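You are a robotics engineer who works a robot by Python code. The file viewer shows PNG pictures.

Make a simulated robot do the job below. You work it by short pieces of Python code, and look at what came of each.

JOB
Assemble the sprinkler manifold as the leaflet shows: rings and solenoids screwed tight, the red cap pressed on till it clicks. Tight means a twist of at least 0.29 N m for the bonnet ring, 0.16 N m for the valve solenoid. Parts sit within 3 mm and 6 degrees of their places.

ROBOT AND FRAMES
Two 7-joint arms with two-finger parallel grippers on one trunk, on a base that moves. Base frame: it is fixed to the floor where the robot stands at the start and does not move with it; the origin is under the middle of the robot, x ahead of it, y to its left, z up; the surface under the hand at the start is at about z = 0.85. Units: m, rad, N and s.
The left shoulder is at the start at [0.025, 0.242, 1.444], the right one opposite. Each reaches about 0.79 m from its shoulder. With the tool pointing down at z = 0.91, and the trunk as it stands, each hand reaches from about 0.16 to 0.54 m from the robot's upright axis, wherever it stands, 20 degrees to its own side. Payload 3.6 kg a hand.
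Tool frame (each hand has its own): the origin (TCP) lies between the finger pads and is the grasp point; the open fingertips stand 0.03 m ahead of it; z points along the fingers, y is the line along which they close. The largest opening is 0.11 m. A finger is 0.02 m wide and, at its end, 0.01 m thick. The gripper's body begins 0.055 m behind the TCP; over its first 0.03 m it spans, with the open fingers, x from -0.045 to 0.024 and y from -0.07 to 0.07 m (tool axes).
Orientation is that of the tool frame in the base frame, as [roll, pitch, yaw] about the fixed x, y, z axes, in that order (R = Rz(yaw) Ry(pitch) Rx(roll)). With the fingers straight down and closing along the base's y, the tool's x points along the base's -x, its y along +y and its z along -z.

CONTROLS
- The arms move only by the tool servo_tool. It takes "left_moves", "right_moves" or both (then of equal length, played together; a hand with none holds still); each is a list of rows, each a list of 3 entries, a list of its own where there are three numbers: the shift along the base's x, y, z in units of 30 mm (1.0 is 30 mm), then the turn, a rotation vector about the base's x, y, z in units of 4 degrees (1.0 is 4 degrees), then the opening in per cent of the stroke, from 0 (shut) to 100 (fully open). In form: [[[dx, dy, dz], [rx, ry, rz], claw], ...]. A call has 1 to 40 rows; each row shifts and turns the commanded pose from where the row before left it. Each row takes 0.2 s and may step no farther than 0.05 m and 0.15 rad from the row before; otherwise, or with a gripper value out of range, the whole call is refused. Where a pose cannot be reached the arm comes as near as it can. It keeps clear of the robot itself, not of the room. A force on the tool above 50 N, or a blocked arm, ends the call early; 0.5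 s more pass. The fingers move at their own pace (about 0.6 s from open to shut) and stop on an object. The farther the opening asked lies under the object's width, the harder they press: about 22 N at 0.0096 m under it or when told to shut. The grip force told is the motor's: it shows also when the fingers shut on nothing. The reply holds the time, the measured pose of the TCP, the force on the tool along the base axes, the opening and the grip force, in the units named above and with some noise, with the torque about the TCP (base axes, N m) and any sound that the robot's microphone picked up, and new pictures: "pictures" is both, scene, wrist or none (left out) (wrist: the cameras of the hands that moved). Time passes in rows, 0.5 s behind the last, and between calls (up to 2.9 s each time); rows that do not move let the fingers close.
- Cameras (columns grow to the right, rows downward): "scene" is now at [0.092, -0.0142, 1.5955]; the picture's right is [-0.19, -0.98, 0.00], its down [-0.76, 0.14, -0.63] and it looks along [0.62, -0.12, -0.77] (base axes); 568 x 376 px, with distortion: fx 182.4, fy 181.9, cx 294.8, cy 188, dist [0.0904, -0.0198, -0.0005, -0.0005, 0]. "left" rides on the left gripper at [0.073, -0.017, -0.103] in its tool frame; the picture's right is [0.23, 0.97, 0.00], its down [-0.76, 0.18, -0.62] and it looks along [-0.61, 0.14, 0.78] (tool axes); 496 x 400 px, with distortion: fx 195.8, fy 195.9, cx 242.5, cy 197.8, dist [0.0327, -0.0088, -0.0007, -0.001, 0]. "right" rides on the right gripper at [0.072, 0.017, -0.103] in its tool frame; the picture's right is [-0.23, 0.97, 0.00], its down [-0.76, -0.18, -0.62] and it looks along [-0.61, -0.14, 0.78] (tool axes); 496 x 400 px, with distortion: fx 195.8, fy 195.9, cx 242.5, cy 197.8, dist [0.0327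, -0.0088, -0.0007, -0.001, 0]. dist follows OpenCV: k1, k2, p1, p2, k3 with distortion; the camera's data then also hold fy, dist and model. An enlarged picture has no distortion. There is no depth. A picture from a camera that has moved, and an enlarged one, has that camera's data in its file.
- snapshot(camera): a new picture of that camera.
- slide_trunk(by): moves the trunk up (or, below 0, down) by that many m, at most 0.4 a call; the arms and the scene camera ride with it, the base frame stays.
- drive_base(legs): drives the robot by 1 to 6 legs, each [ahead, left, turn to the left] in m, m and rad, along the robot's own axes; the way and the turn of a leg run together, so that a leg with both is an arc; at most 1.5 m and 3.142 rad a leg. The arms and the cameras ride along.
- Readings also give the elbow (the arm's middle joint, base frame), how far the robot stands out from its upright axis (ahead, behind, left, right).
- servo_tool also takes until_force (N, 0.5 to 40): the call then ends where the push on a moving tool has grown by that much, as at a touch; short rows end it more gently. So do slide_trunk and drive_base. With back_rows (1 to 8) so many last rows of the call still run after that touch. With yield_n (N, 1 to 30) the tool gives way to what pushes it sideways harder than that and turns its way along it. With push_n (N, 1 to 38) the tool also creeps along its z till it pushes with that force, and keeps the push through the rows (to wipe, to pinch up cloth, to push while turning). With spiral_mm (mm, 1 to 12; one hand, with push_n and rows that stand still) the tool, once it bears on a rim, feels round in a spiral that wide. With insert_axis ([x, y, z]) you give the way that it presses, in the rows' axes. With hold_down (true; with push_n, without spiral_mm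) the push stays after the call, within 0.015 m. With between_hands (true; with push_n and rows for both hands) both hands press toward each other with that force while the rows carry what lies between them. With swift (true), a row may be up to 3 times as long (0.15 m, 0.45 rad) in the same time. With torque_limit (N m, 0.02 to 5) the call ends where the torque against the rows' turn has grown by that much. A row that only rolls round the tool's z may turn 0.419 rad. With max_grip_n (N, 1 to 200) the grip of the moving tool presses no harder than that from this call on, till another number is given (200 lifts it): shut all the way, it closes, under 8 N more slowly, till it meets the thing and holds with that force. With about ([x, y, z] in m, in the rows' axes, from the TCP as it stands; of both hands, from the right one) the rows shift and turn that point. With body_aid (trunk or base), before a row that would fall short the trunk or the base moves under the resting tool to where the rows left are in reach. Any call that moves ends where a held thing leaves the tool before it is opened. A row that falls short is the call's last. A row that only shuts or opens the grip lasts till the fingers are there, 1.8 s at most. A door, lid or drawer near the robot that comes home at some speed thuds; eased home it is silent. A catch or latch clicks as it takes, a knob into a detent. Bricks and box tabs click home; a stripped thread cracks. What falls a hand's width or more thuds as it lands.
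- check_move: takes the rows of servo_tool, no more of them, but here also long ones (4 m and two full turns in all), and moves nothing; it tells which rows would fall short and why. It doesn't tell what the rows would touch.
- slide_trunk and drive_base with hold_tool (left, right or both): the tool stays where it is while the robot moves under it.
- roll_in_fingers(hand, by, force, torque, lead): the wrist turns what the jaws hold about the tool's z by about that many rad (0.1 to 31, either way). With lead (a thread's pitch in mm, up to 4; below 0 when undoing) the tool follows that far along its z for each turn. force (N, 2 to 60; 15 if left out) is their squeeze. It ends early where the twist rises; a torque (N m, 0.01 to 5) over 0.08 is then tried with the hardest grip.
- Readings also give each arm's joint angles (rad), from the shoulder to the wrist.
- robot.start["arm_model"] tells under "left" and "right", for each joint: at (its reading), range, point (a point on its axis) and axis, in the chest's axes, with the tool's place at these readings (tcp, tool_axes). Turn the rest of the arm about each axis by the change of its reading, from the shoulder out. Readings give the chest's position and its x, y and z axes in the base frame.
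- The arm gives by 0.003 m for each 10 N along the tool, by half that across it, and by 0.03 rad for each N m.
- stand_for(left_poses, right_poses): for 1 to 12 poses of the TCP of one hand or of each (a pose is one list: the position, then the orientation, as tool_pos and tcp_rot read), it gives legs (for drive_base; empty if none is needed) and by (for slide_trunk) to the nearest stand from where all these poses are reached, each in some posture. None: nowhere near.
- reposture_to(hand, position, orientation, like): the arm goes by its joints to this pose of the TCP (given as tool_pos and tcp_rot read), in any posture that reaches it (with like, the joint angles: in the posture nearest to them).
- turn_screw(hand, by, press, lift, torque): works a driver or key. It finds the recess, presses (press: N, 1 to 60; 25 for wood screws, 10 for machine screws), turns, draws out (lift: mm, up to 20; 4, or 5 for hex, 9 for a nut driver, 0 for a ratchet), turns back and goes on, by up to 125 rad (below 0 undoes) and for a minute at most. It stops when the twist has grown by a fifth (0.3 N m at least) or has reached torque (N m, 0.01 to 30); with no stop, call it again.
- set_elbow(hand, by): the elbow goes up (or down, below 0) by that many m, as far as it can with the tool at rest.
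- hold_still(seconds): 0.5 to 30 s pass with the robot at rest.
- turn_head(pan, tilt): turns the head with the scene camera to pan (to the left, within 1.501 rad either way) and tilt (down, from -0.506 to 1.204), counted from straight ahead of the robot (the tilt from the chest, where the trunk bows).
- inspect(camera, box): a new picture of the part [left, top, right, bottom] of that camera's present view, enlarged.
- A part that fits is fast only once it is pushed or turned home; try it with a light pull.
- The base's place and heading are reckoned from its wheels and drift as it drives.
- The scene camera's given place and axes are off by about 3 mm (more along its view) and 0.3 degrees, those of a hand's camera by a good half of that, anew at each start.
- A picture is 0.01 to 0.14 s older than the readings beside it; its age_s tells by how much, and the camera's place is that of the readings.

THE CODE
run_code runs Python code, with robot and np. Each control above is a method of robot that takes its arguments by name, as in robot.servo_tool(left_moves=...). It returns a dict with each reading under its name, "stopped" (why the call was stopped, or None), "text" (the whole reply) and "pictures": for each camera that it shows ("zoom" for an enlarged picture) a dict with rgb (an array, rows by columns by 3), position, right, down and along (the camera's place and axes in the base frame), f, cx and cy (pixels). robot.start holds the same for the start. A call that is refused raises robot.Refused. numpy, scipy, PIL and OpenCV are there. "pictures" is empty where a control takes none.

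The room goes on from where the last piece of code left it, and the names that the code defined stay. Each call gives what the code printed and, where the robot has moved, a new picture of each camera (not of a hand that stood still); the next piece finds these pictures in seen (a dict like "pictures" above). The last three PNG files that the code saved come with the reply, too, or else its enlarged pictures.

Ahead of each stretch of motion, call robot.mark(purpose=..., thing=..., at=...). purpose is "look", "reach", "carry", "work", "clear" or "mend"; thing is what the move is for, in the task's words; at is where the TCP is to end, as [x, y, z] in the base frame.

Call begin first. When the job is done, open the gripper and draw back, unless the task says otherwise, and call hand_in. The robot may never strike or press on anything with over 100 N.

Request:
begin()

```text
The code runs in /workdir/runs/start0.
clock: 0.0
left_tool_pos: [0.4703, 0.162, 1.1425]
left_tcp_rot: [3.14, 0.0, -3.14]
left_force: [-0.1, 0.6, -0.2]
left_moment: [-0.02, -0.01, 0.01]
left_grip_width: 0.1101
left_gripper_force: 0.0
left_joint angles: [0.719, 0.253, -0.569, 1.573, 1.803, -2.754, 1.82]
left_elbow: [0.2425, 0.3034, 1.2274]
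right_tool_pos: [0.4504, -0.2458, 1.2046]
right_tcp_rot: [3.141, 0.0, 3.141]
right_force: [0.3, 0.3, 0.2]
right_moment: [0.01, 0.0, -0.01]
right_grip_width: 0.1098
right_gripper_force: 0.0
right_joint angles: [1.47, 0.845, -1.571, 1.759, -2.231, 1.813, -2.793]
right_elbow: [0.2522, -0.4578, 1.4203]
trunk travel left (down, up): [-0.558, 0.205]
robot x, y, heading: [-0.0017, -0.0022, -0.003]
stands out: [0.523, 0.273, 0.376, 0.521]
chest position: [0.0055, -0.0008, 1.445]
chest axes: [[0.9999, 0.0, -0.0138], [0.0, 1.0, 0.0001], [0.0138, -0.0001, 0.9999]]
head pan, tilt: [-0.187, 0.883]
at 0 s; pictures: scene, right, left
```

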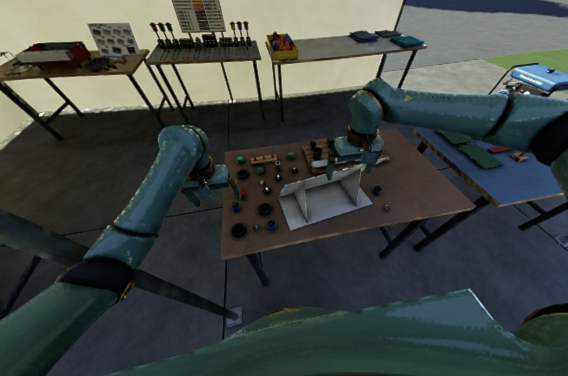

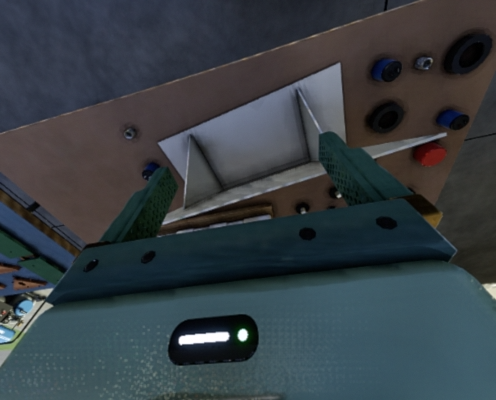

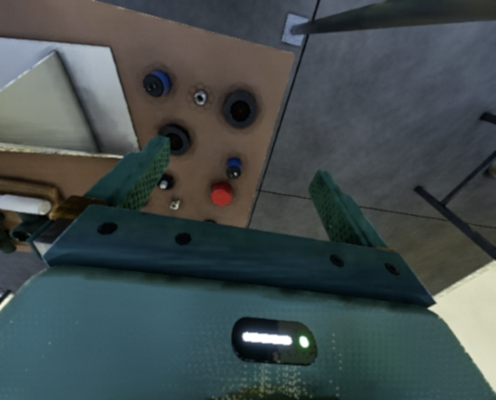

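```python
from PIL import Image
import cv2, json
def save(pic, name, scale=1):
    im = Image.fromarray(np.asarray(pic['rgb']).astype(np.uint8))
    if scale!=1: im = im.resize((int(im.width*scale), int(im.height*scale)), Image.LANCZOS)
    im.save(name)
print(robot.start.keys())
print(robot.start['arm_model'])
r = robot.inspect(camera='scene', box=[215,120,415,255])
print(r['text'])
z=r['pictures']['zoom']; print({k:(v if k!='rgb' else np.shape(v)) for k,v in z.items()})
save(z,'a.png')
r = robot.inspect(camera='scene', box=[220,140,310,245])
save(r['pictures']['zoom'],'b.png')
r = robot.inspect(camera='scene', box=[295,125,400,220])
save(r['pictures']['zoom'],'c.png')
```

```text
dict_keys(['stopped', 'text', 'clock', 'left_tool_pos', 'left_tcp_rot', 'left_force', 'left_moment', 'left_grip_width', 'left_gripper_force', 'left_joint angles', 'left_elbow', 'right_tool_pos', 'right_tcp_rot', 'right_force', 'right_moment', 'right_grip_width', 'right_gripper_force', 'right_joint angles', 'right_elbow', 'trunk travel left (down, up)', 'robot x, y, heading', 'stands out', 'chest position', 'chest axes', 'head pan, tilt', 'pictures', 'arm_model'])
{'left': {'at': [0.71855, 0.25255, -0.56968, 1.57307, 1.80275, -2.75465, 1.82073], 'range': [[-1.15192, 2.96706], [-0.40143, 2.56563], [-2.56563, 2.56563], [0.03491, 2.51327], [-2.86234, 2.86234], [-2.86234, 2.86234], [-3.00197, 3.00197]], 'point': [[0.0194, 0.1738, 0.0002], [0.0194, 0.2418, 0.0002], [0.0791, 0.2652, -0.068], [0.2394, 0.3045, -0.2139], [0.3245, 0.2636, -0.1932], [0.4657, 0.1612, -0.1041], [0.4665, 0.1612, -0.1591]], 'axis': [[0.0, -1.0, 0.0001], [0.7525, 0.0, 0.6586], [-0.6377, -0.2498, 0.7286], [-0.2674, -0.8154, -0.5135], [-0.7209, 0.5229, -0.4549], [-0.8462, 0.2144, 0.4879], [-0.0145, 0.0003, 0.9999]], 'slides': [False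, False, False, False, False, False, False], 'tcp': [0.4684, 0.1611, -0.2941], 'tool_axes': [[-0.9999, 0.0001, -0.0145], [0.0001, 1.0, -0.0003], [0.0145, -0.0003, -0.9999]]}, 'right': {'at': [1.46887, 0.84439, -1.57149, 1.75894, -2.23053, 1.81252, -2.792], 'range': [[-1.15192, 2.96706], [-0.40143, 2.56563], [-2.56563, 2.56563], [0.03491, 2.51327], [-2.86234, 2.86234], [-2.86234, 2.86234], [-3.00197, 3.00197]], 'point': [[0.0194, -0.1736, 0.0003], [0.0194, -0.2416, 0.0003], [0.0812, -0.3116, -0.006], [0.2472, -0.4555, -0.0229], [0.3261, -0.4003, -0.031], [0.445, -0.2451, -0.0433], [0.4457, -0.2451, -0.0983]], 'axis': [[0.0, -1.0, 0.0001], [-0.1013, -0.0001, -0.9949], [0.6607, -0.7476, -0.0672], [0.1018, 0.0005, 0.9948], [0.6069, 0.7923, -0.0626], [-0.2898, 0.8135, -0.5043], [0.0136, -0.0002, -0.9999]], 'slides': [False, False, False, False, False, False, False], 'tcp': [0.4476, -0.2451, -0.2333], 'tool_axes': [[-0.9999, 0.0, -0.0136], [0.0, 1.0, -0.0002], [0.0136, -0.0002, -0.9999]]}}
2.82 times; it has an f, cx and cy of its own
{'position': array([ 0.092 , -0.0142,  1.5955]), 'right': array([-0.1854, -0.9827,  0.    ]), 'down': array([-0.7599,  0.1433, -0.634 ]), 'along': array([ 0.623 , -0.1175, -0.7733]), 'f': 513.8, 'cx': 230.5, 'cy': 189.4, 'age_s': 0.046, 'rgb': (377, 568, 3)}
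at 0 s; pictures: a.png, b.png, c.png
```

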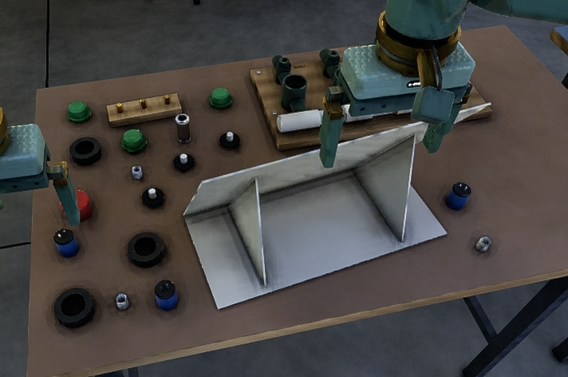

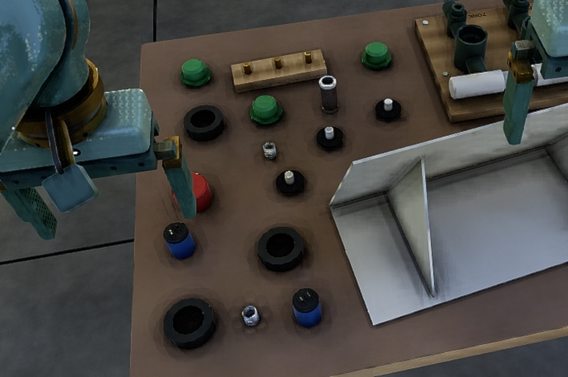

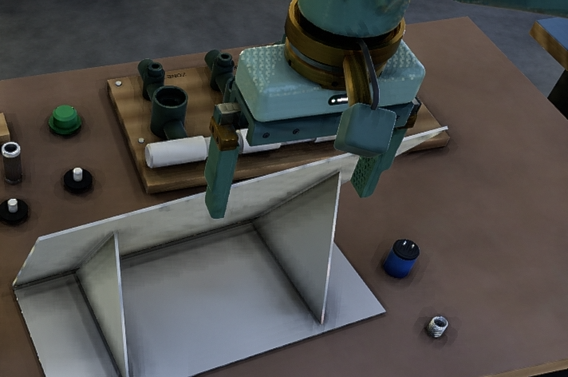

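```python
from scipy.spatial.transform import Rotation as Rot
def ray(pic,u,v):
    f=pic.get('f'); fy=pic.get('fy',f)
    if pic.get('dist') is not None:
        K=np.array([[f,0,pic['cx']],[0,fy,pic['cy']],[0,0,1]],float)
        p=cv2.undistortPoints(np.array([[[u,v]]],float),K,np.array(pic['dist'],float))[0,0]
        x,y=p
    else:
        x=(u-pic['cx'])/f; y=(v-pic['cy'])/fy
    d=x*np.array(pic['right'])+y*np.array(pic['down'])+np.array(pic['along'])
    return np.array(pic['position'],float), d/np.linalg.norm(d)
def onz(pic,u,v,z):
    o,d=ray(pic,u,v); return o+d*(z-o[2])/d[2]
def proj(pic,P):
    P=np.atleast_2d(P)-np.array(pic['position'])
    c=np.stack([P@np.array(pic['right']),P@np.array(pic['down']),P@np.array(pic['along'])],1)
    f=pic['f']; fy=pic.get('fy',f)
    K=np.array([[f,0,pic['cx']],[0,fy,pic['cy']],[0,0,1]],float)
    d=np.array(pic['dist'],float) if pic.get('dist') is not None else np.zeros(5)
    return cv2.projectPoints(c,np.zeros(3),np.zeros(3),K,d)[0][:,0]
def tri(obs):
    A=np.zeros((3,3));b=np.zeros(3)
    for pic,u,v in obs:
        o,d=ray(pic,u,v);M=np.eye(3)-np.outer(d,d);A+=M;b+=M@o
    P=np.linalg.solve(A,b)
    return P,[float(np.linalg.norm(np.cross(P-ray(p,u,v)[0],ray(p,u,v)[1]))) for p,u,v in obs]
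np.set_printoptions(precision=4,suppress=True,linewidth=150)
S0=robot.start['pictures']['scene']
print({k:(v if k!='rgb' else np.shape(v)) for k,v in S0.items()})
for n,(u,v) in dict(tNL=(222,259),tFL=(224,152),tFR=(398,128),tNR=(474,208),blueNL=(497,205),blueFL=(416,128)).items():
    print(n,onz(S0,u,v,0.85))
save(S0,'a.png',2.5)
save(robot.start['pictures']['right'],'b.png',2)
save(robot.start['pictures']['left'],'c.png',2)
```

```text
{'position': array([ 0.092 , -0.0142,  1.5955]), 'right': array([-0.1854, -0.9827,  0.    ]), 'down': array([-0.7599,  0.1433, -0.634 ]), 'along': array([ 0.623 , -0.1175, -0.7733]), 'f': 182.4, 'cx': 294.8, 'cy': 188.0, 'fy': 181.9, 'dist': array([ 0.0904, -0.0198, -0.0005, -0.0005,  0.    ]), 'model': 'radial', 'age_s': 0.046, 'rgb': (376, 568, 3)}
tNL [0.39   0.2206 0.85  ]
tFL [1.0574 0.2494 0.85  ]
tFR [ 1.0895 -0.9304  0.85  ]
tNR [ 0.4229 -0.913   0.85  ]
blueNL [ 0.4202 -1.0221  0.85  ]
blueFL [ 1.0625 -1.0439  0.85  ]
at 0 s; pictures: a.png, b.png, c.png
```

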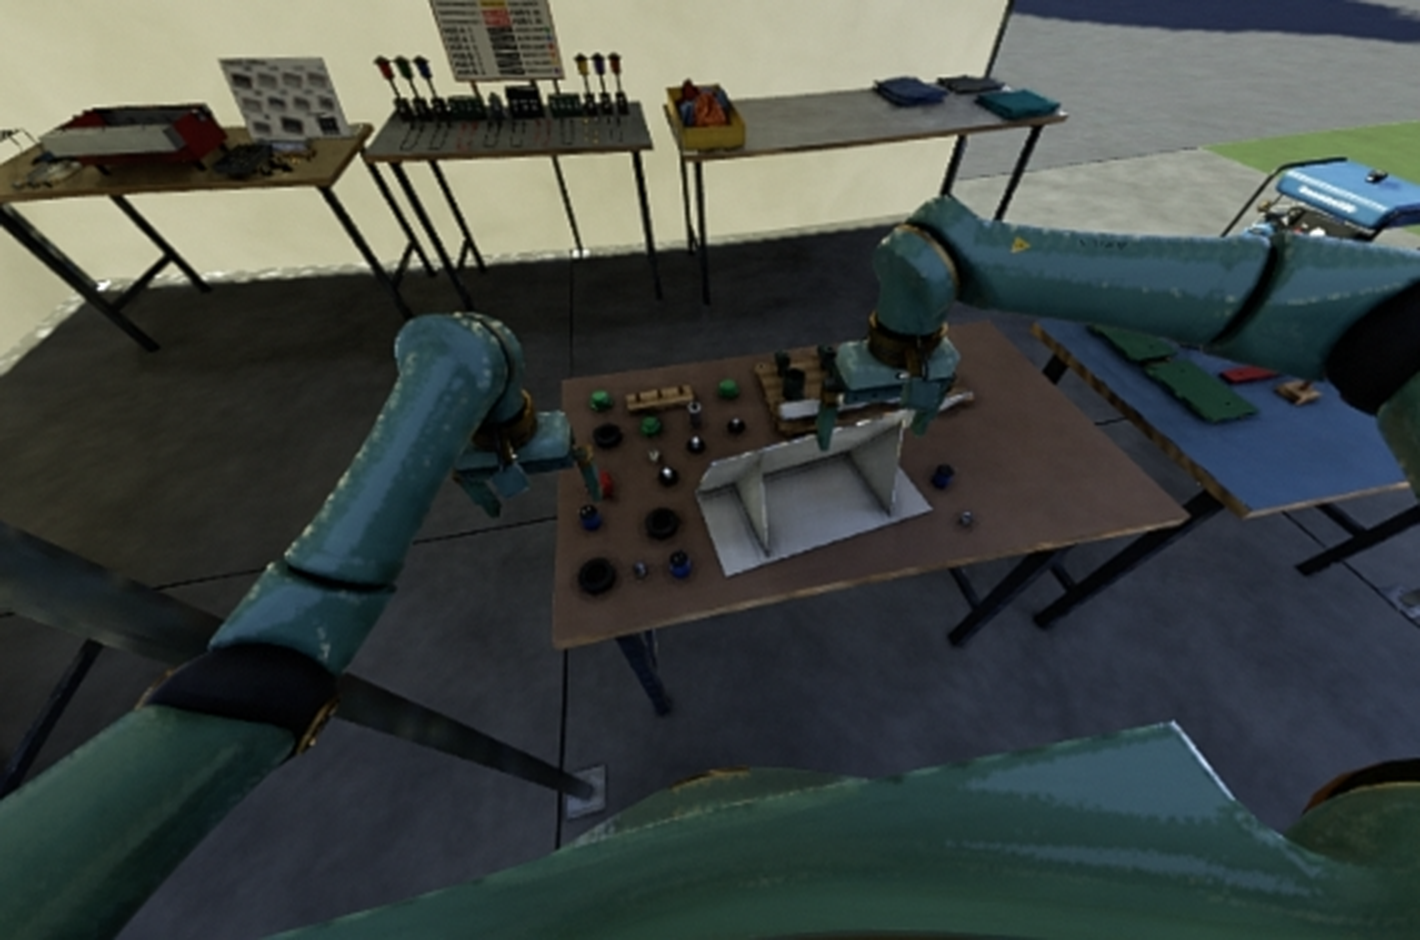

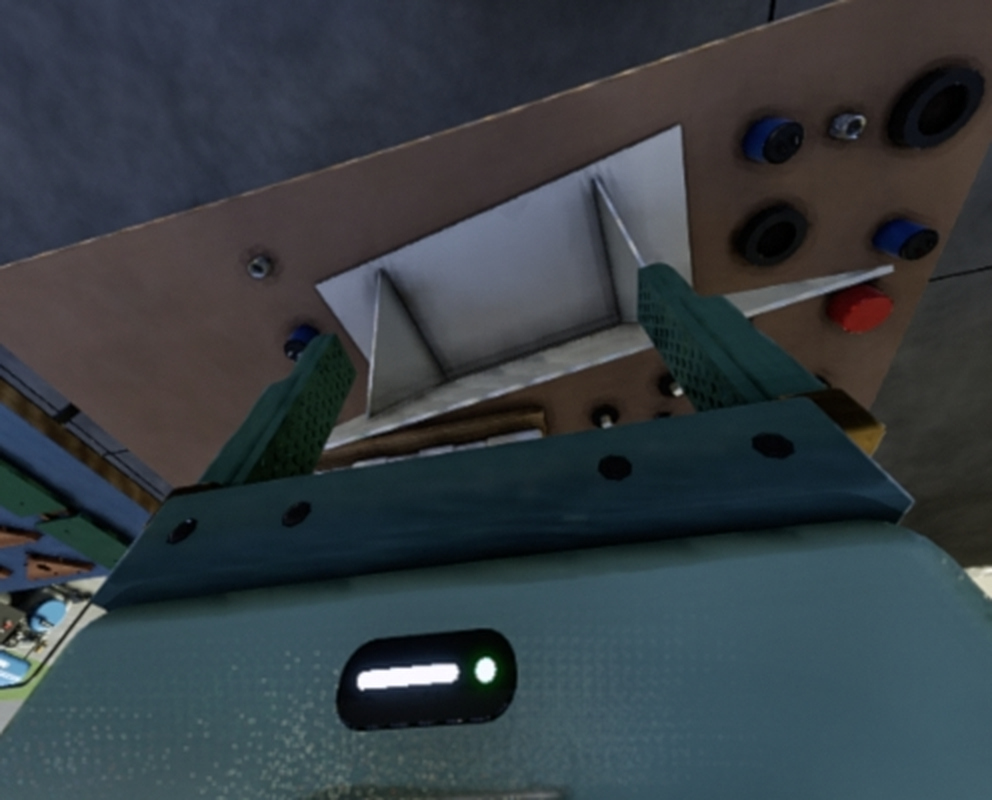

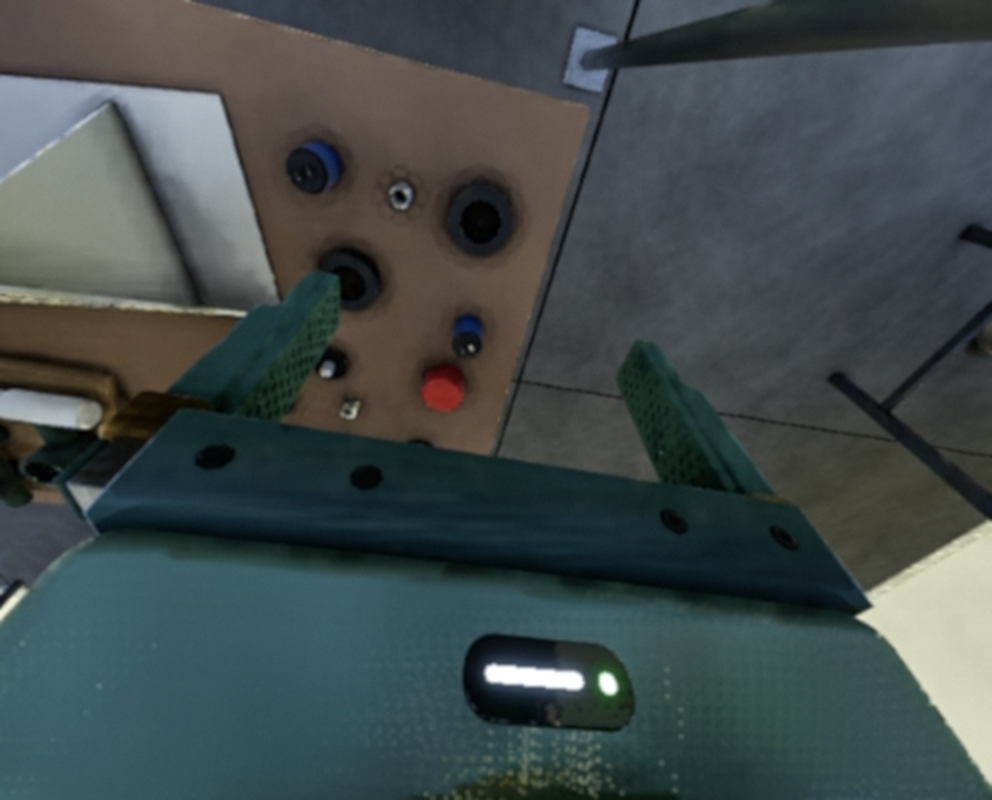

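```python
R0=robot.start['pictures']['right'];L0=robot.start['pictures']['left']
print('table NL',tri([(S0,222,258.5),(L0,294,53)]))
print('ring',tri([(S0,239,229.5),(L0,240,110),(R0,469,54)]))
print('stand corner',tri([(S0,290.5,230),(L0,110,47),(R0,340.5,62.5)]))
print('pole foot',tri([(S0,235,316),(L0,294,30)]), onz(S0,235,316,0), onz(L0,294,30,0))
print('stand top L',tri([(S0,285.5,184.5),(R0,446,135)]))
for n,(u,v) in dict(legA=(61,140),legB=(162,124),legB2=(188,124),legC=(263,119),legD=(283,120),leg3=(83,116),wall1=(41,115),wall2=(231,101),wall3=(0,148),wall4=(370,90),myleg=(265,284),myleg2=(382,256),blueleg=(417,249),blueleg2=(521,228),pole2=(566,240),leftleg=(0,310)).items():
    print(n,onz(S0,u,v,0.0))
for n,(u,v) in dict(t1a=(0,80),t1b=(130,74),t1c=(148,50),t2a=(147,64),t2b=(260,59),t3a=(273,62),t3b=(426,47)).items():
    print(n,onz(S0,u,v,0.85))
for n,(u,v) in dict(f1=(418,188),f2=(485,118),f3=(496,255)).items(): print(n,onz(L0,u,v,0))
r = robot.inspect(camera='scene', box=[0,100,290,376]); save(r['pictures']['zoom'],'a.png',2)
r = robot.inspect(camera='left', box=[296,0,496,300]); save(r['pictures']['zoom'],'b.png',2)
```

```text
table NL (array([0.3981, 0.2297, 0.8335]), [0.0037582398062251596, 0.0037582398062251422])
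ring (array([0.4936, 0.1586, 0.8686]), [0.005013621217709014, 0.004677927224655818, 0.003290883791025035])
stand corner (array([ 0.4557, -0.0582,  0.8534]), [0.005807797064387388, 0.004152813507762953, 0.004222390972239614])
pole foot (array([0.3146, 0.3728, 0.0019]), [0.00538216000098784, 0.0053821600009879]) [0.316  0.3679 0.    ] [0.3131 0.3785 0.    ]
stand top L (array([ 0.4909, -0.0578,  1.1241]), [0.0014498149310206866, 0.0014498149310206824])
legA [2.7264 2.5641 0.    ]
legB [2.9572 1.4572 0.    ]
legB2 [2.9089 1.0973 0.    ]
legC [ 2.8837 -0.0212  0.    ]
legD [ 2.7998 -0.3328  0.    ]
leg3 [3.3232 2.5801 0.    ]
wall1 [3.4302 3.1455 0.    ]
wall2 [3.5565 0.4855 0.    ]
wall3 [2.6652 3.1659 0.    ]
wall4 [ 3.4896 -2.1137 -0.    ]
myleg [0.4704 0.1496 0.    ]
myleg2 [ 0.5058 -0.8445  0.    ]
blueleg [ 0.5138 -1.1633  0.    ]
blueleg2 [ 0.5453 -2.1585  0.    ]
pole2 [ 0.387  -2.4119  0.    ]
leftleg [0.6857 1.9241 0.    ]
t1a [2.3315 2.1232 0.85  ]
t1b [2.3478 1.1397 0.85  ]
t1c [3.0583 1.167  0.85  ]
t2a [2.604  1.0629 0.85  ]
t2b [ 2.6558 -0.0911  0.85  ]
t3a [ 2.5415 -0.2273  0.85  ]
t3b [ 2.581  -2.1093  0.85  ]
f1 [0.9662 1.6682 0.    ]
f2 [0.4368 1.6571 0.    ]
f3 [1.508  3.0861 0.    ]
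at 0 s; pictures: a.png, b.png
```

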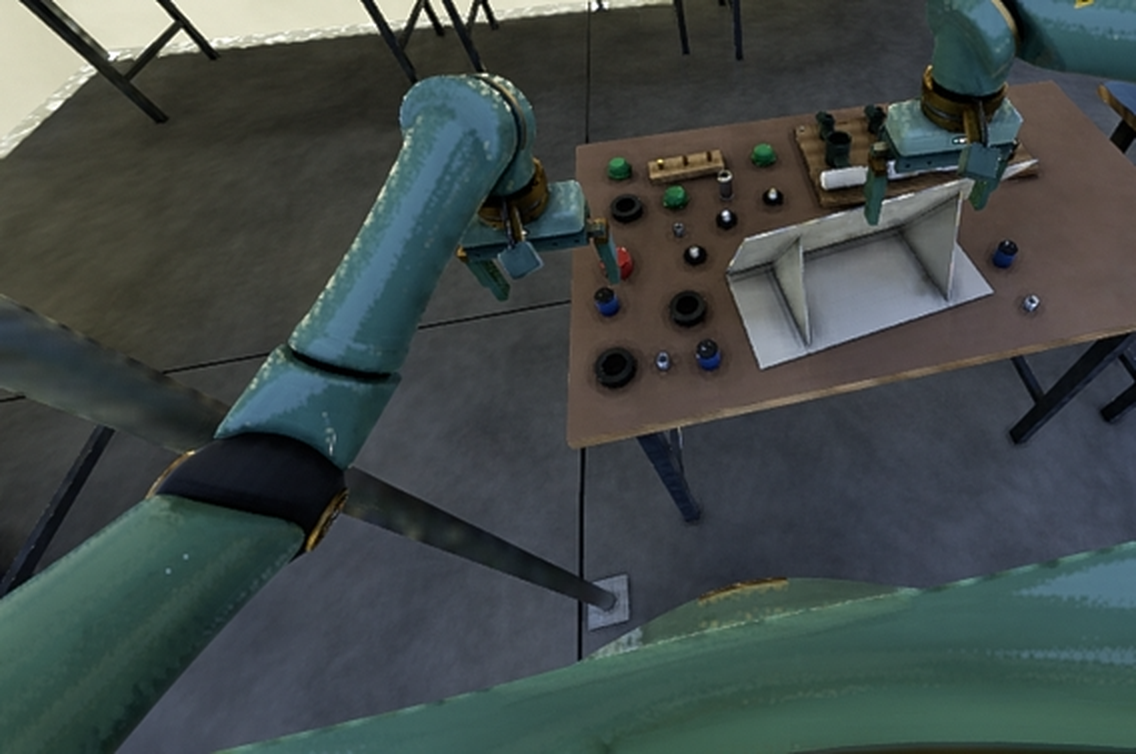

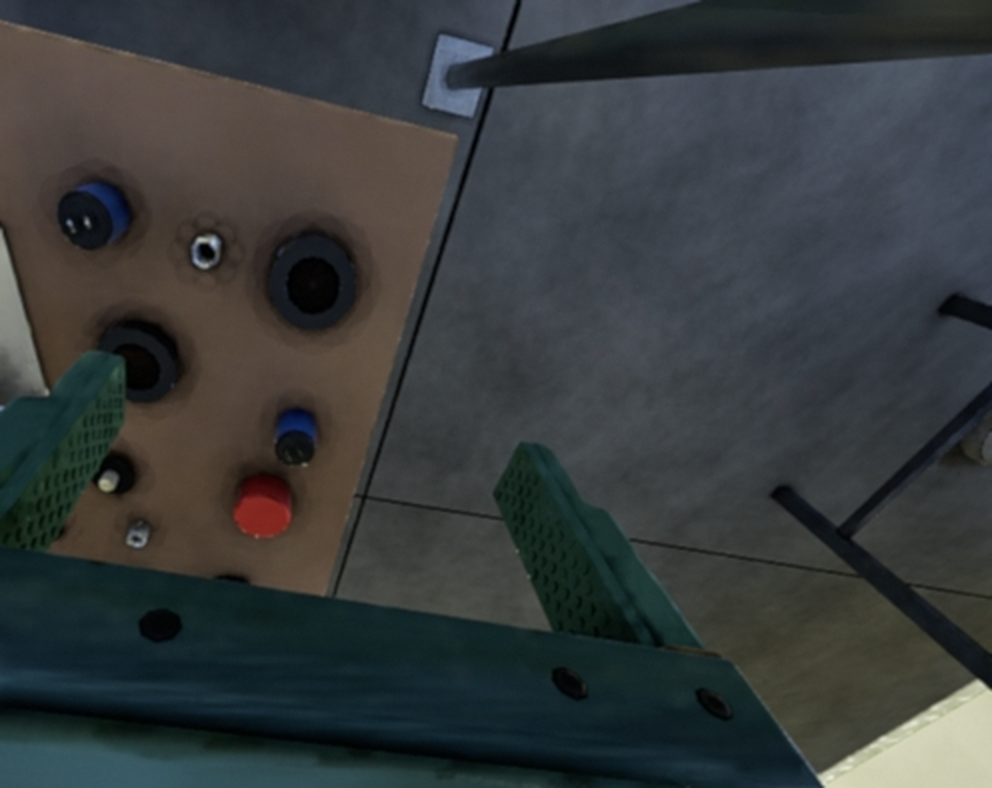

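```python
for x in [0.6,0.7,0.8,0.9,1.0]:
    r=robot.check_move(left_moves=[[[(x-0.47)/0.03,0,(0.90-1.1425)/0.03],[0,0,0],100]])
    print(x,r['text'][:600])
    try:
        print(robot.stand_for(left_poses=[[x,0.16,0.90,np.pi,0,np.pi]]))
    except Exception as e: print('E',e)
Z1=robot.inspect(camera='scene', box=[215,120,415,255])['pictures']['zoom']
for n,(u,v,z) in dict(ring1=(75,306,.87),ring2=(146,248,.87),ring3=(85,149,.87),sol1=(166,288,.89),sol2=(65,237,.89),sol3=(461,190,.89),ad1=(122,299,.87),ad2=(137,171,.87),ad3=(484,242,.87),red=(78,202,.88),d1=(153,196,.86),d2=(183,161,.86),d3=(230,139,.86),g1=(78,110,.865),g2=(134,139,.865),g3=(220,96,.865),filt=(183,119,.92),rack=(143,103,.88),boardFL=(250,69,.865),boardNL=(275,146,.865),boardNR=(492,112,.865),valve1=(294,81,.93)).items():
    print(n,onz(Z1,u,v,z))
```

```text
0.6 left hand would fall short: row 1 (row 1: the arm is stretched; short by 0.093 m and 0.0 rad; the last pose is in reach with the trunk moved by -0.25 m; with body_aid the robot looks for a place from which the rows are in reach)
{'stopped': None, 'text': 'legs: []\nby: -0.4', 'legs': [], 'by': -0.4, 'pictures': {}}
0.7 left hand would fall short: row 1 (row 1: the arm is stretched; short by 0.176 m and 0.0 rad; the last pose is in reach with the trunk moved by -0.35 m; with body_aid the robot looks for a place from which the rows are in reach)
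{'stopped': None, 'text': 'legs: [[0.15, 0.0, 0.0]]\nby: -0.3', 'legs': [[0.15, 0.0, 0.0]], 'by': -0.3, 'pictures': {}}
0.8 left hand would fall short: row 1 (row 1: the arm is stretched; short by 0.262 m and 0.0 rad; no clear posture reaches the last pose from here; it does with the base 0.2 m ahead and 0.0 to the left and the trunk moved by -0.3; with body_aid the robot looks for a place from which the rows are in reach)
{'stopped': None, 'text': 'legs: [[0.3, -0.15, 0.0]]\nby: -0.2', 'legs': [[0.3, -0.15, 0.0]], 'by': -0.2, 'pictures': {}}
0.9 left hand would fall short: row 1 (row 1: the arm is stretched; short by 0.349 m and 0.0 rad; no clear posture reaches the last pose from here; it does with the base 0.3 m ahead and 0.0 to the left and the trunk moved by -0.3; with body_aid the robot looks for a place from which the rows are in reach)
{'stopped': None, 'text': 'legs: [[0.225, -0.075, 0.0], [0.0, 0.0, -0.524]]\nby: -0.3', 'legs': [[0.225, -0.075, 0.0], [0.0, 0.0, -0.524]], 'by': -0.3, 'pictures': {}}
1.0 left hand would fall short: row 1 (row 1: the arm is stretched; short by 0.441 m and 0.0 rad; no clear posture reaches the last pose from here; it does with the base 0.45 m ahead and 0.0 to the left and the trunk moved by -0.15; with body_aid the robot looks for a place from which the rows are in reach)
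{'stopped': None, 'text': 'legs: [[0.675, 0.45, 0.0], [0.0, 0.0, -0.524]]\nby: -0.3', 'legs': [[0.675, 0.45, 0.0], [0.0, 0.0, -0.524]], 'by': -0.3, 'pictures': {}}
ring1 [0.4928 0.1538 0.87  ]
ring2 [0.5783 0.0377 0.87  ]
ring3 [0.8293 0.1357 0.87  ]
sol1 [0.4865 0.0121 0.89  ]
sol2 [0.6112 0.1658 0.89  ]
sol3 [ 0.5832 -0.523   0.89  ]
ad1 [0.4913 0.0821 0.87  ]
ad2 [0.7531 0.0401 0.87  ]
ad3 [ 0.4847 -0.5229  0.87  ]
red [0.6901 0.147  0.88  ]
d1 [0.6955 0.0165 0.86  ]
d2 [ 0.7716 -0.0486  0.86  ]
d3 [ 0.8137 -0.1493  0.86  ]
g1 [0.9524 0.1502 0.865 ]
g2 [0.8443 0.0403 0.865 ]
g3 [ 0.9411 -0.1513  0.865 ]
filt [ 0.8244 -0.0597  0.92  ]
rack [0.9316 0.0134 0.88  ]
boardFL [ 1.0205 -0.2345  0.865 ]
boardNL [ 0.7732 -0.2321  0.865 ]
boardNR [ 0.7851 -0.7031  0.865 ]
valve1 [ 0.8833 -0.2943  0.93  ]
at 0 s; pictures: scene, 017_zoom.png
```

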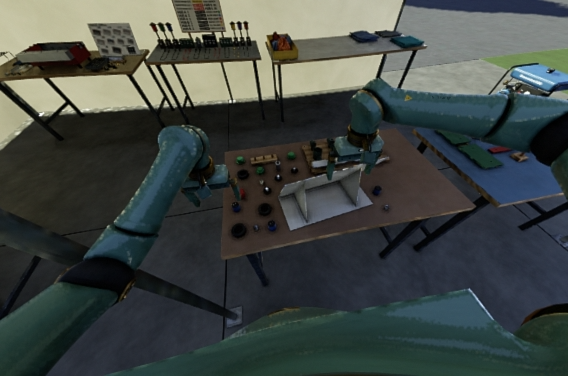

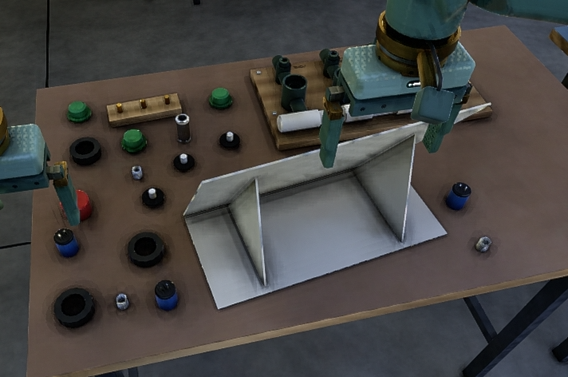

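```python
robot.mark(purpose='look', thing='way round the table to the leaflet', at=[0.47,0.162,1.1425])
r=robot.turn_head(pan=1.35,tilt=0.75)
print(r['text'])
S1=r['pictures']['scene']
save(S1,'a.png',2.5)
```

```text
clock: 2.0
left_tool_pos: [0.4703, 0.162, 1.1425]
left_tcp_rot: [3.14, 0.0, -3.14]
left_force: [-0.2, -0.8, 0.4]
left_moment: [0.0, 0.01, -0.01]
left_grip_width: 0.1101
left_gripper_force: 0.0
left_joint angles: [0.719, 0.253, -0.569, 1.573, 1.803, -2.754, 1.82]
left_elbow: [0.2425, 0.3034, 1.2274]
right_tool_pos: [0.4504, -0.2458, 1.2045]
right_tcp_rot: [3.141, 0.0, 3.141]
right_force: [0.6, 0.3, -0.6]
right_moment: [-0.01, 0.0, 0.03]
right_grip_width: 0.1098
right_gripper_force: 0.3
right_joint angles: [1.47, 0.845, -1.571, 1.759, -2.231, 1.813, -2.793]
right_elbow: [0.2522, -0.4578, 1.4203]
trunk travel left (down, up): [-0.558, 0.205]
robot x, y, heading: [-0.0017, -0.0022, -0.003]
stands out: [0.523, 0.273, 0.376, 0.521]
chest position: [0.0055, -0.0008, 1.445]
chest axes: [[0.9999, 0.0, -0.0137], [0.0, 1.0, 0.0001], [0.0137, -0.0001, 0.9999]]
head pan, tilt: [1.349, 0.75]
at 2 s; pictures: scene, a.png
```

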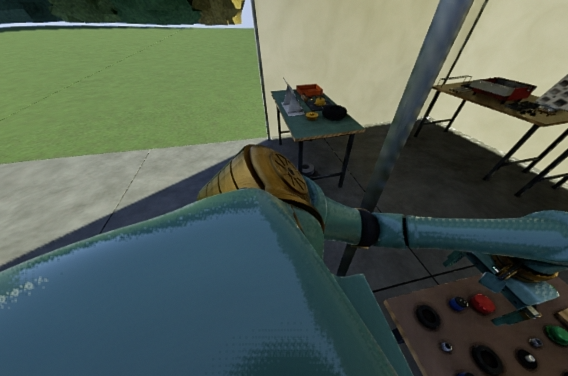

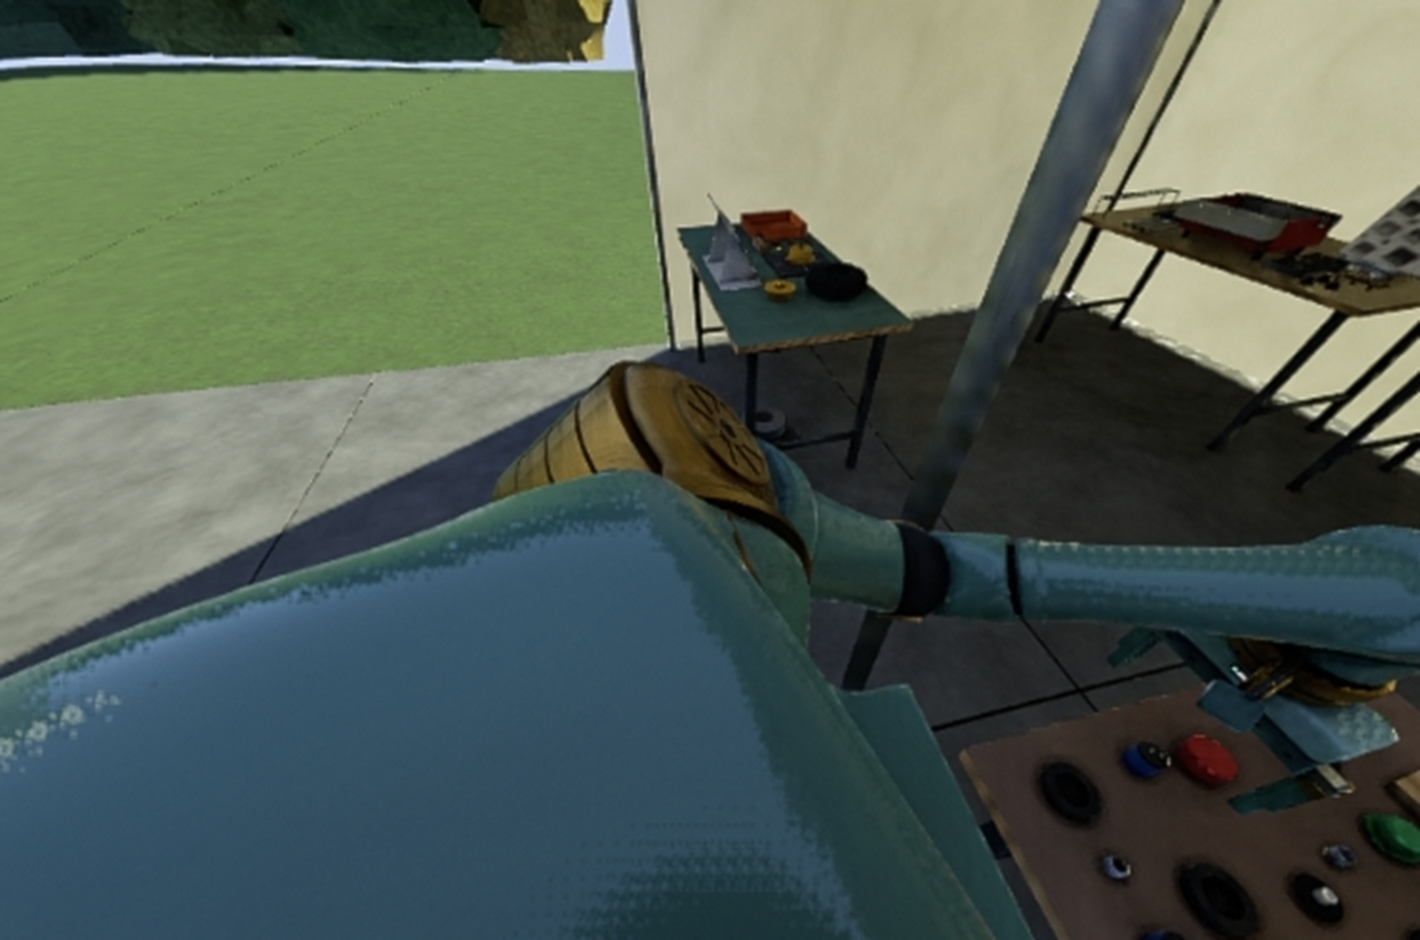

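```python
for n,(u,v) in dict(a=(735,350),b=(912,322),c=(678,229)).items(): print(n,onz(S1,u/2.5,v/2.5,0.85))
for n,(u,v) in dict(leg=(850,467),leg2=(701,361),pole=(673,350),t1leg=(1213,446),t1leg2=(1038,342),t2leg=(1292,490)).items(): print(n,onz(S1,u/2.5,v/2.5,0))
for n,(u,v) in dict(t1a=(1082,218),t1b=(1358,314)).items(): print(n,onz(S1,u/2.5,v/2.5,0.85))
print(tri([(S1,1082/2.5,218/2.5),(S1,1082/2.5+1,218/2.5),(S0,0,80)]))
print(tri([(S1,1358/2.5,314/2.5),(S0,130,74)]))
# leg line verticality
for z in [0.7,0.75,0.8,0.85]: print(z,onz(S1,880/2.5,335/2.5,z),onz(S1,912/2.5,322/2.5,z))
print(proj(S1,[[0.315,0.373,z] for z in [0.5,1.0,1.5,1.65]])*2.5)
```

```text
a [0.3376 1.4519 0.85  ]
b [1.0046 1.5    0.85  ]
c [0.323  2.7828 0.85  ]
leg [ 0.9892  1.6545 -0.    ]
leg2 [0.4153 2.8944 0.    ]
pole [0.2462 3.0877 0.    ]
t1leg [2.8236 1.3992 0.    ]
t1leg2 [ 2.7623  2.5813 -0.    ]
t2leg [2.8589 1.0685 0.    ]
t1a [2.4002 2.3623 0.85  ]
t1b [2.406  1.1596 0.85  ]
(array([-3.0475, -2.926 ,  2.6063]), [0.02535147768237842, 0.03891543063706809, 0.06420034574992146])
(array([2.2053, 1.0675, 0.9056]), [0.008231309802935216, 0.008231309802935037])
0.7 [1.0143 1.7057 0.7   ] [1.197  1.7816 0.7   ]
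0.75 [0.9602 1.6161 0.75  ] [1.1329 1.6877 0.75  ]
0.8 [0.9062 1.5264 0.8   ] [1.0687 1.5939 0.8   ]
0.85 [0.8522 1.4367 0.85  ] [1.0046 1.5    0.85  ]
[[ 834.3014  735.9469]
 [ 882.0758  613.3145]
 [1043.4398  237.0428]
 [1205.9103 -133.3683]]
at 2 s; pictures: none, as the robot has not moved
```

```python
import re
for z in [0.88,0.95,1.05]:
  for x in [0.58,0.62,0.66,0.70,0.74,0.78,0.82]:
    r=robot.check_move(left_moves=[[[(x-0.47)/0.03,(0.24-0.162)/0.03,(z-1.1425)/0.03],[0,0,0],100]])
    print(z,x,re.sub(r'; with body_aid.*','',r['text'])[35:260])
for n,(u,v,z) in dict(topL=(202,181,1.124),topR=(492,104,1.124),botL=(184,213,0.853),bNL=(218,308,0.853),bNR=(446,235,0.853),g1b=(229,205,0.853),g2b=(354,171,0.853)).items(): print(n,onz(Z1,u,v,z))
```

```text
0.88 0.58 row 1: the arm is stretched; short by 0.086 m and 0.0 rad; the last pose is in reach with the trunk moved by -0.2 m
0.88 0.62 row 1: the arm is stretched; short by 0.121 m and 0.0 rad; the last pose is in reach with the trunk moved by -0.3 m
0.88 0.66 row 1: the arm is stretched; short by 0.154 m and 0.0 rad; the last pose is in reach with the trunk moved by -0.35 m
0.88 0.7 row 1: the arm is stretched; short by 0.189 m and 0.0 rad; the last pose is in reach with the trunk moved by -0.45 m
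0.88 0.74 row 1: the arm is stretched; short by 0.222 m and 0.0 rad; the last pose is in reach with the trunk moved by -0.45 m
0.88 0.78 row 1: the arm is stretched; short by 0.257 m and 0.0 rad; no clear posture reaches the last pose from here; it does with the base 0.2 m ahead and 0.0 to the left and the trunk moved by -0.3
0.88 0.82 row 1: the arm is stretched; short by 0.291 m and 0.0 rad; no clear posture reaches the last pose from here; it does with the base 0.2 m ahead and 0.0 to the left and the trunk moved by -0.3
0.95 0.58 row 1: the arm is stretched; short by 0.037 m and 0.0 rad; the last pose is in reach with the trunk moved by -0.15 m
0.95 0.62 row 1: the arm is stretched; short by 0.076 m and 0.0 rad; the last pose is in reach with the trunk moved by -0.25 m
0.95 0.66 row 1: the arm is stretched; short by 0.113 m and 0.0 rad; the last pose is in reach with the trunk moved by -0.35 m
0.95 0.7 row 1: the arm is stretched; short by 0.15 m and 0.0 rad; the last pose is in reach with the trunk moved by -0.35 m
0.95 0.74 row 1: the arm is stretched; short by 0.186 m and 0.0 rad; the last pose is in reach with the trunk moved by -0.5 m
0.95 0.78 row 1: the arm is stretched; short by 0.222 m and 0.0 rad; no clear posture reaches the last pose from here; it does with the base 0.2 m ahead and 0.0 to the left and the trunk moved by -0.15
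0.95 0.82 row 1: the arm is stretched; short by 0.257 m and 0.0 rad; no clear posture reaches the last pose from here; it does with the base 0.2 m ahead and 0.0 to the left and the trunk moved by -0.3
1.05 0.58 
1.05 0.62 row 1: the arm is stretched; short by 0.029 m and 0.0 rad; the last pose is in reach with the trunk moved by -0.1 m
1.05 0.66 row 1: the arm is stretched; short by 0.068 m and 0.0 rad; the last pose is in reach with the trunk moved by -0.2 m
1.05 0.7 row 1: the arm is stretched; short by 0.109 m and 0.0 rad; the last pose is in reach with the trunk moved by -0.45 m
1.05 0.74 row 1: the arm is stretched; short by 0.147 m and 0.0 rad; no clear posture reaches the last pose from here; it does with the base 0.2 m ahead and 0.0 to the left
1.05 0.78 row 1: the arm is stretched; short by 0.185 m and 0.0 rad; no clear posture reaches the last pose from here; it does with the base 0.2 m ahead and 0.0 to the left and the trunk moved by -0.15
1.05 0.82 row 1: the arm is stretched; short by 0.224 m and 0.0 rad; no clear posture reaches the last pose from here; it does with the base 0.2 m ahead and 0.0 to the left and the trunk moved by -0.3
topL [ 0.4911 -0.0546  1.124 ]
topR [ 0.5543 -0.467   1.124 ]
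botL [ 0.6517 -0.0345  0.853 ]
bNL [ 0.457  -0.0631  0.853 ]
bNR [ 0.5196 -0.4769  0.853 ]
g1b [ 0.6545 -0.1175  0.853 ]
g2b [ 0.6911 -0.3692  0.853 ]
at 2 s; pictures: scene
```

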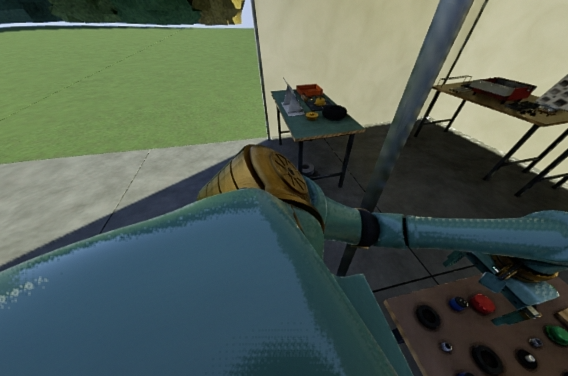

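```python
from scipy.spatial.transform import Slerp
ST={'r':r}
def upd(r):
    if 'left_tool_pos' in r: ST['r']=r
    return r
upd(robot.start)
def pose(h,r=None):
    r=r or ST['r']; return np.array(r[h+'_tool_pos'],float), Rot.from_euler('xyz',r[h+'_tcp_rot'])
def ori(yaw,tilt=0,tdir=0):
    """fingers down, tool x at azimuth yaw (deg); then fingers tilted by tilt deg toward azimuth tdir"""
    R=Rot.from_euler('xyz',[np.pi,0,np.radians(yaw)])
    a=np.radians(tdir); ax=np.array([np.sin(a),-np.cos(a),0])
    return Rot.from_rotvec(ax*np.radians(tilt))*R
CL={'left':100,'right':100}
def dense(h,wps,blend=0.04,v=0.042,w=0.13,start=None):
    p,R=start or pose(h); c=CL[h]
    P=[p];Q=[R];C=[c];T=[0]
    for wp in wps:
        p2=np.array(wp[0],float) if wp[0] is not None else P[-1]
        R2=wp[1] if len(wp)>1 and wp[1] is not None else Q[-1]
        c2=wp[2] if len(wp)>2 and wp[2] is not None else C[-1]
        v2=wp[3] if len(wp)>3 else v
        t=max(np.linalg.norm(p2-P[-1])/v2,(R2*Q[-1].inv()).magnitude()/w,0.3)
        P.append(p2);Q.append(R2);C.append(c2);T.append(T[-1]+t)
    return np.array(P),Rot.concatenate(Q),np.array(C,float),np.array(T)
def sample(D,n,smooth=1.2):
    P,Q,C,T=D
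    # uniform progress with a moving-average (rounds corners, eases both ends)
    m=40; N=n*m; k=int(smooth*m); k=min(k,N//2)
    s=np.concatenate([np.zeros(k),np.linspace(0,T[-1],N-k+1),np.full(k,T[-1])])
    pp=np.stack([np.interp(s,T,P[:,i]) for i in range(3)],1)
    ker=np.ones(k+1)/(k+1)
    pp=np.stack([np.convolve(pp[:,i],ker,'valid') for i in range(3)],1)
    ss=np.clip(np.convolve(s,ker,'valid'),0,T[-1])
    idx=np.arange(0,N+1,m)
    return pp[idx],Slerp(T,Q)(ss[idx]),np.interp(ss[idx],T,C)
def torows(p,Q,c):
    return [[list(map(float,(p[i+1]-p[i])/0.03)),list(map(float,(Q[i+1]*Q[i].inv()).as_rotvec()/np.radians(4))),float(np.clip(c[i+1],0,100))] for i in range(len(p)-1)]
def plan(left=None,right=None,smooth=1.2,**kw):
    D={h:dense(h,w,**kw) for h,w in (('left',left),('right',right)) if w}
    n=int(np.ceil(max(d[3][-1] for d in D.values())+smooth))
    return {h+'_moves':torows(*sample(d,n,smooth)) for h,d in D.items()}
def brief(r,hs=('left','right')):
    if r.get('stopped'): print('STOPPED',r['stopped'])
    for h in hs:
        p,R=pose(h,r); M=R.as_matrix()
        print(h,p,'yaw %.1f'%np.degrees(np.arctan2(M[1,0],M[0,0])),'z',M[:,2].round(3),'F',r[h+'_force'],'M',r[h+'_moment'],'w',r[h+'_grip_width'],'gf',r[h+'_gripper_force'],'\n   q',r[h+'_joint angles'],'elb',r[h+'_elbow'])
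    known=('clock','left_','right_','trunk','robot x','stands','chest','head pan')
    ex=[l for l in r['text'].split('\n') if not l.startswith(known)]
    print('t',r['clock'],'base',r['robot x, y, heading'],'chest',r['chest position'],'out',r['stands out'],ex if ex else '')
def check(pl):
    n=len(next(iter(pl.values())))
    if n>40:
        k=int(np.ceil(n/40)); q={}
        for key,rows in pl.items():
            o=[]
            for i in range(0,n,k):
                g=rows[i:i+k]; R=Rot.identity()
                for x in g: R=Rot.from_rotvec(np.radians(4)*np.array(x[1]))*R
                o.append([list(np.sum([x[0] for x in g],0)),list(R.as_rotvec()/np.radians(4)),g[-1][2]])
            q[key]=o
        pl=q
    t=robot.check_move(**pl)['text']; print('check',n,'rows:',t[:700]); return 'short' not in t
def run(pl,quiet=False,**kw):
    n=len(next(iter(pl.values())))
    for i in range(0,n,40):
        r=upd(robot.servo_tool(**{k:v[i:i+40] for k,v in pl.items()},**kw))
        if r.get('stopped'): break
    for k,v in pl.items(): CL[k.split('_')[0]]=v[-1][2]
    if not quiet: brief(r,[k.split('_')[0] for k in pl])
    return r
pl=plan(right=[([0.53,-0.26,1.25],ori(90,4,0)),([0.62,-0.28,1.27],ori(5,10,0))],left=[([0.42,0.14,1.25],ori(205,15,0))])
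check(pl)
```

```text
check 25 rows: every row is in reach
at 2 s; pictures: scene
```

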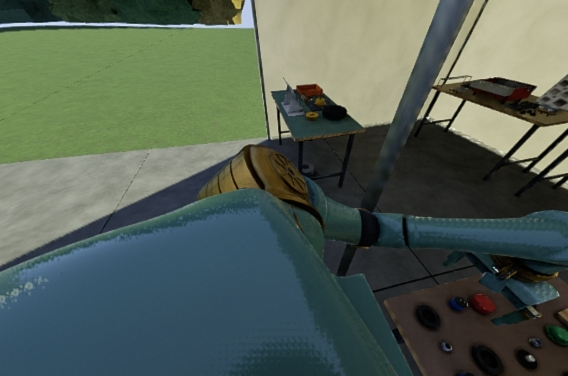

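```python
robot.mark(purpose='look', thing='leaflet', at=[0.62,-0.28,1.27])
pl=plan(right=[([0.53,-0.26,1.25],ori(90,4,0)),([0.62,-0.28,1.27],ori(5,10,0))])
r=run(pl,pictures='wrist')
R1=r['pictures']['right']; save(R1,'a.png',2.5)
```

```text
right [ 0.6196 -0.281   1.2686] yaw 5.3 z [ 0.175  0.    -0.985] F [-1.0, -0.3, 0.0] M [0.02, 0.01, 0.03] w 0.1098 gf 0.0 
   q [1.473, 0.497, -1.265, 0.932, -2.473, 1.885, -0.293] elb [0.3107, -0.3674, 1.424]
t 7.5 base [-0.0017, -0.0022, -0.003] chest [0.0051, -0.0006, 1.4466] out [0.699, 0.273, 0.375, 0.437] ["right joints allow a turn about the tool's z of: [3.316, -2.793]"]
at 7 s; pictures: scene, right, a.png
```

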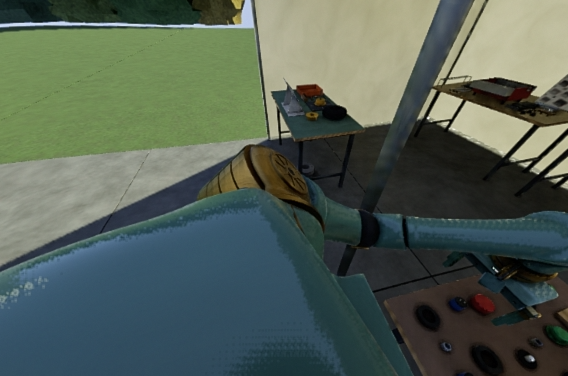

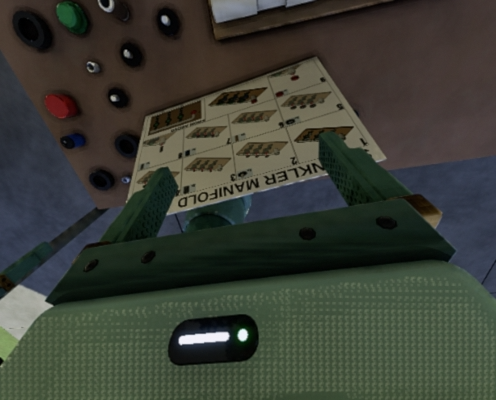

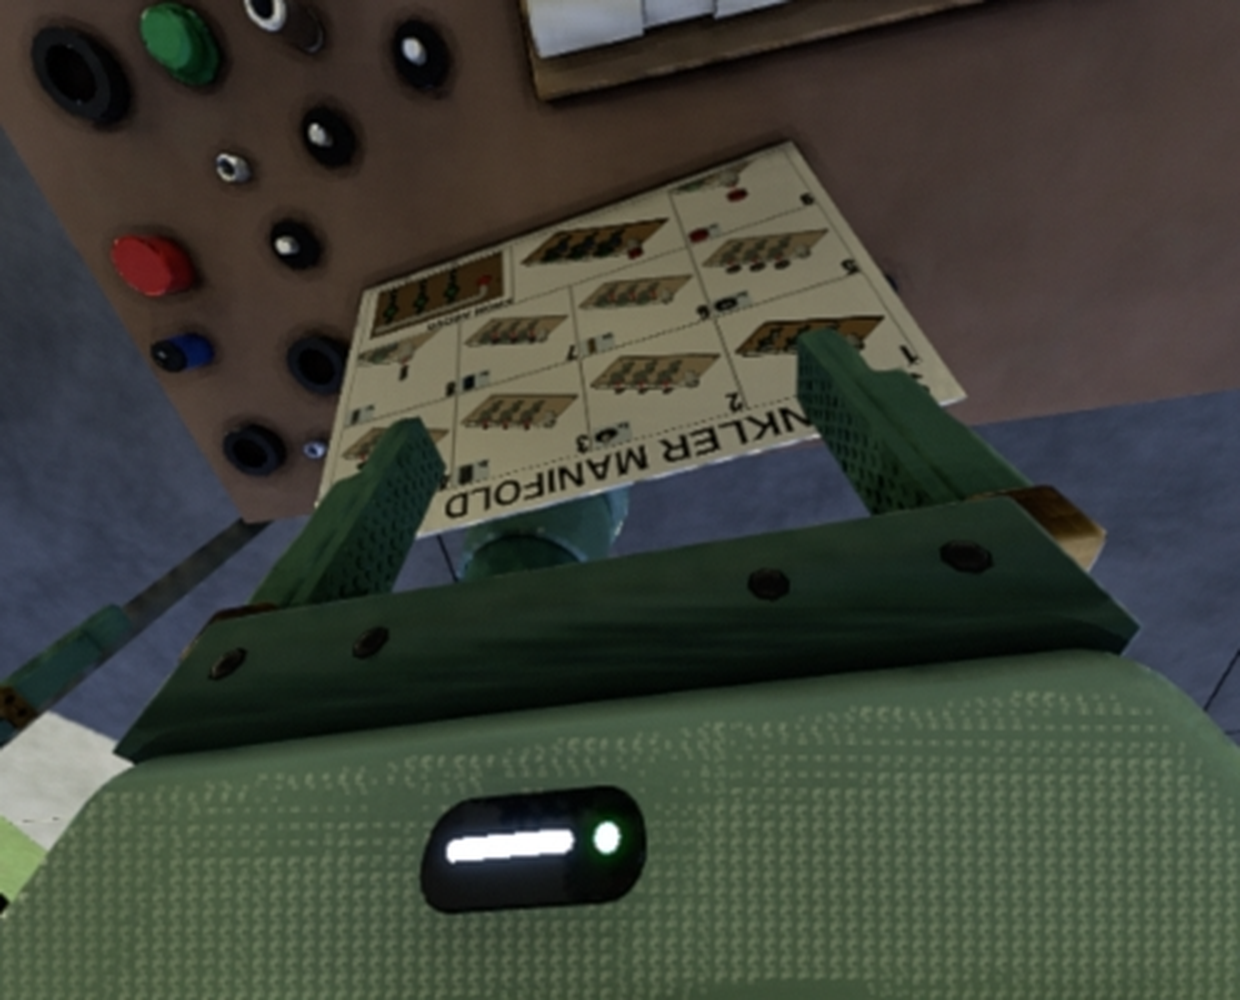

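```python
def zoom(cam,u,v,k=6):
    W,H=(568,376) if cam=='scene' else (496,400)
    w,h=W/k,H/k
    l=min(max(u-w/2,0),W-w); t=min(max(v-h/2,0),H-h)
    return robot.inspect(camera=cam,box=[float(l),float(t),float(l+w),float(t+h)])['pictures']['zoom']
def warp(tiles,G):
    """G: HxWx3 world points; best tile for each"""
    H,W,_=G.shape; out=np.zeros((H,W,3),np.uint8); best=np.full((H,W),-1e9)
    for t in tiles:
        P=G.reshape(-1,3)-t['position']; d=P@t['along']
        u=(P@t['right']/d*t['f']+t['cx']).reshape(H,W).astype(np.float32); v=(P@t['down']/d*t.get('fy',t['f'])+t['cy']).reshape(H,W).astype(np.float32)
        h,w,_=np.shape(t['rgb']); sc=np.minimum(np.minimum(u,w-1-u),np.minimum(v,h-1-v))
        im=cv2.remap(np.asarray(t['rgb']).astype(np.uint8),u,v,cv2.INTER_CUBIC)
        m=(sc>best)&(sc>0); out[m]=im[m]; best[m]=sc[m]
    return out
tiles=[zoom('right',u,v) for u in (160,225,290,355) for v in (80,132,184)]
TL=np.array([0.5543,-0.467,1.124]);TR=np.array([0.4911,-0.0546,1.124]);BR=np.array([0.6517,-0.0345,0.853])
print(tri([(R1,965/2.5,399/2.5),(Z1,492,104)]),tri([(R1,364/2.5,290/2.5),(Z1,184,213)]))
a,b=np.meshgrid(np.linspace(-0.03,1.03,1700),np.linspace(-0.03,1.03,1250))
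G=TL+a[...,None]*(TR-TL)+b[...,None]*(BR-TR)
im=warp(tiles,G); Image.fromarray(im).save('a.png')
```

```text
(array([ 0.5612, -0.4708,  1.1158]), [0.003084137419337844, 0.003084137419338085]) (array([ 0.6475, -0.0332,  0.86  ]), [0.0014454841004488948, 0.0014454841004488746])
at 7 s; pictures: a.png
```

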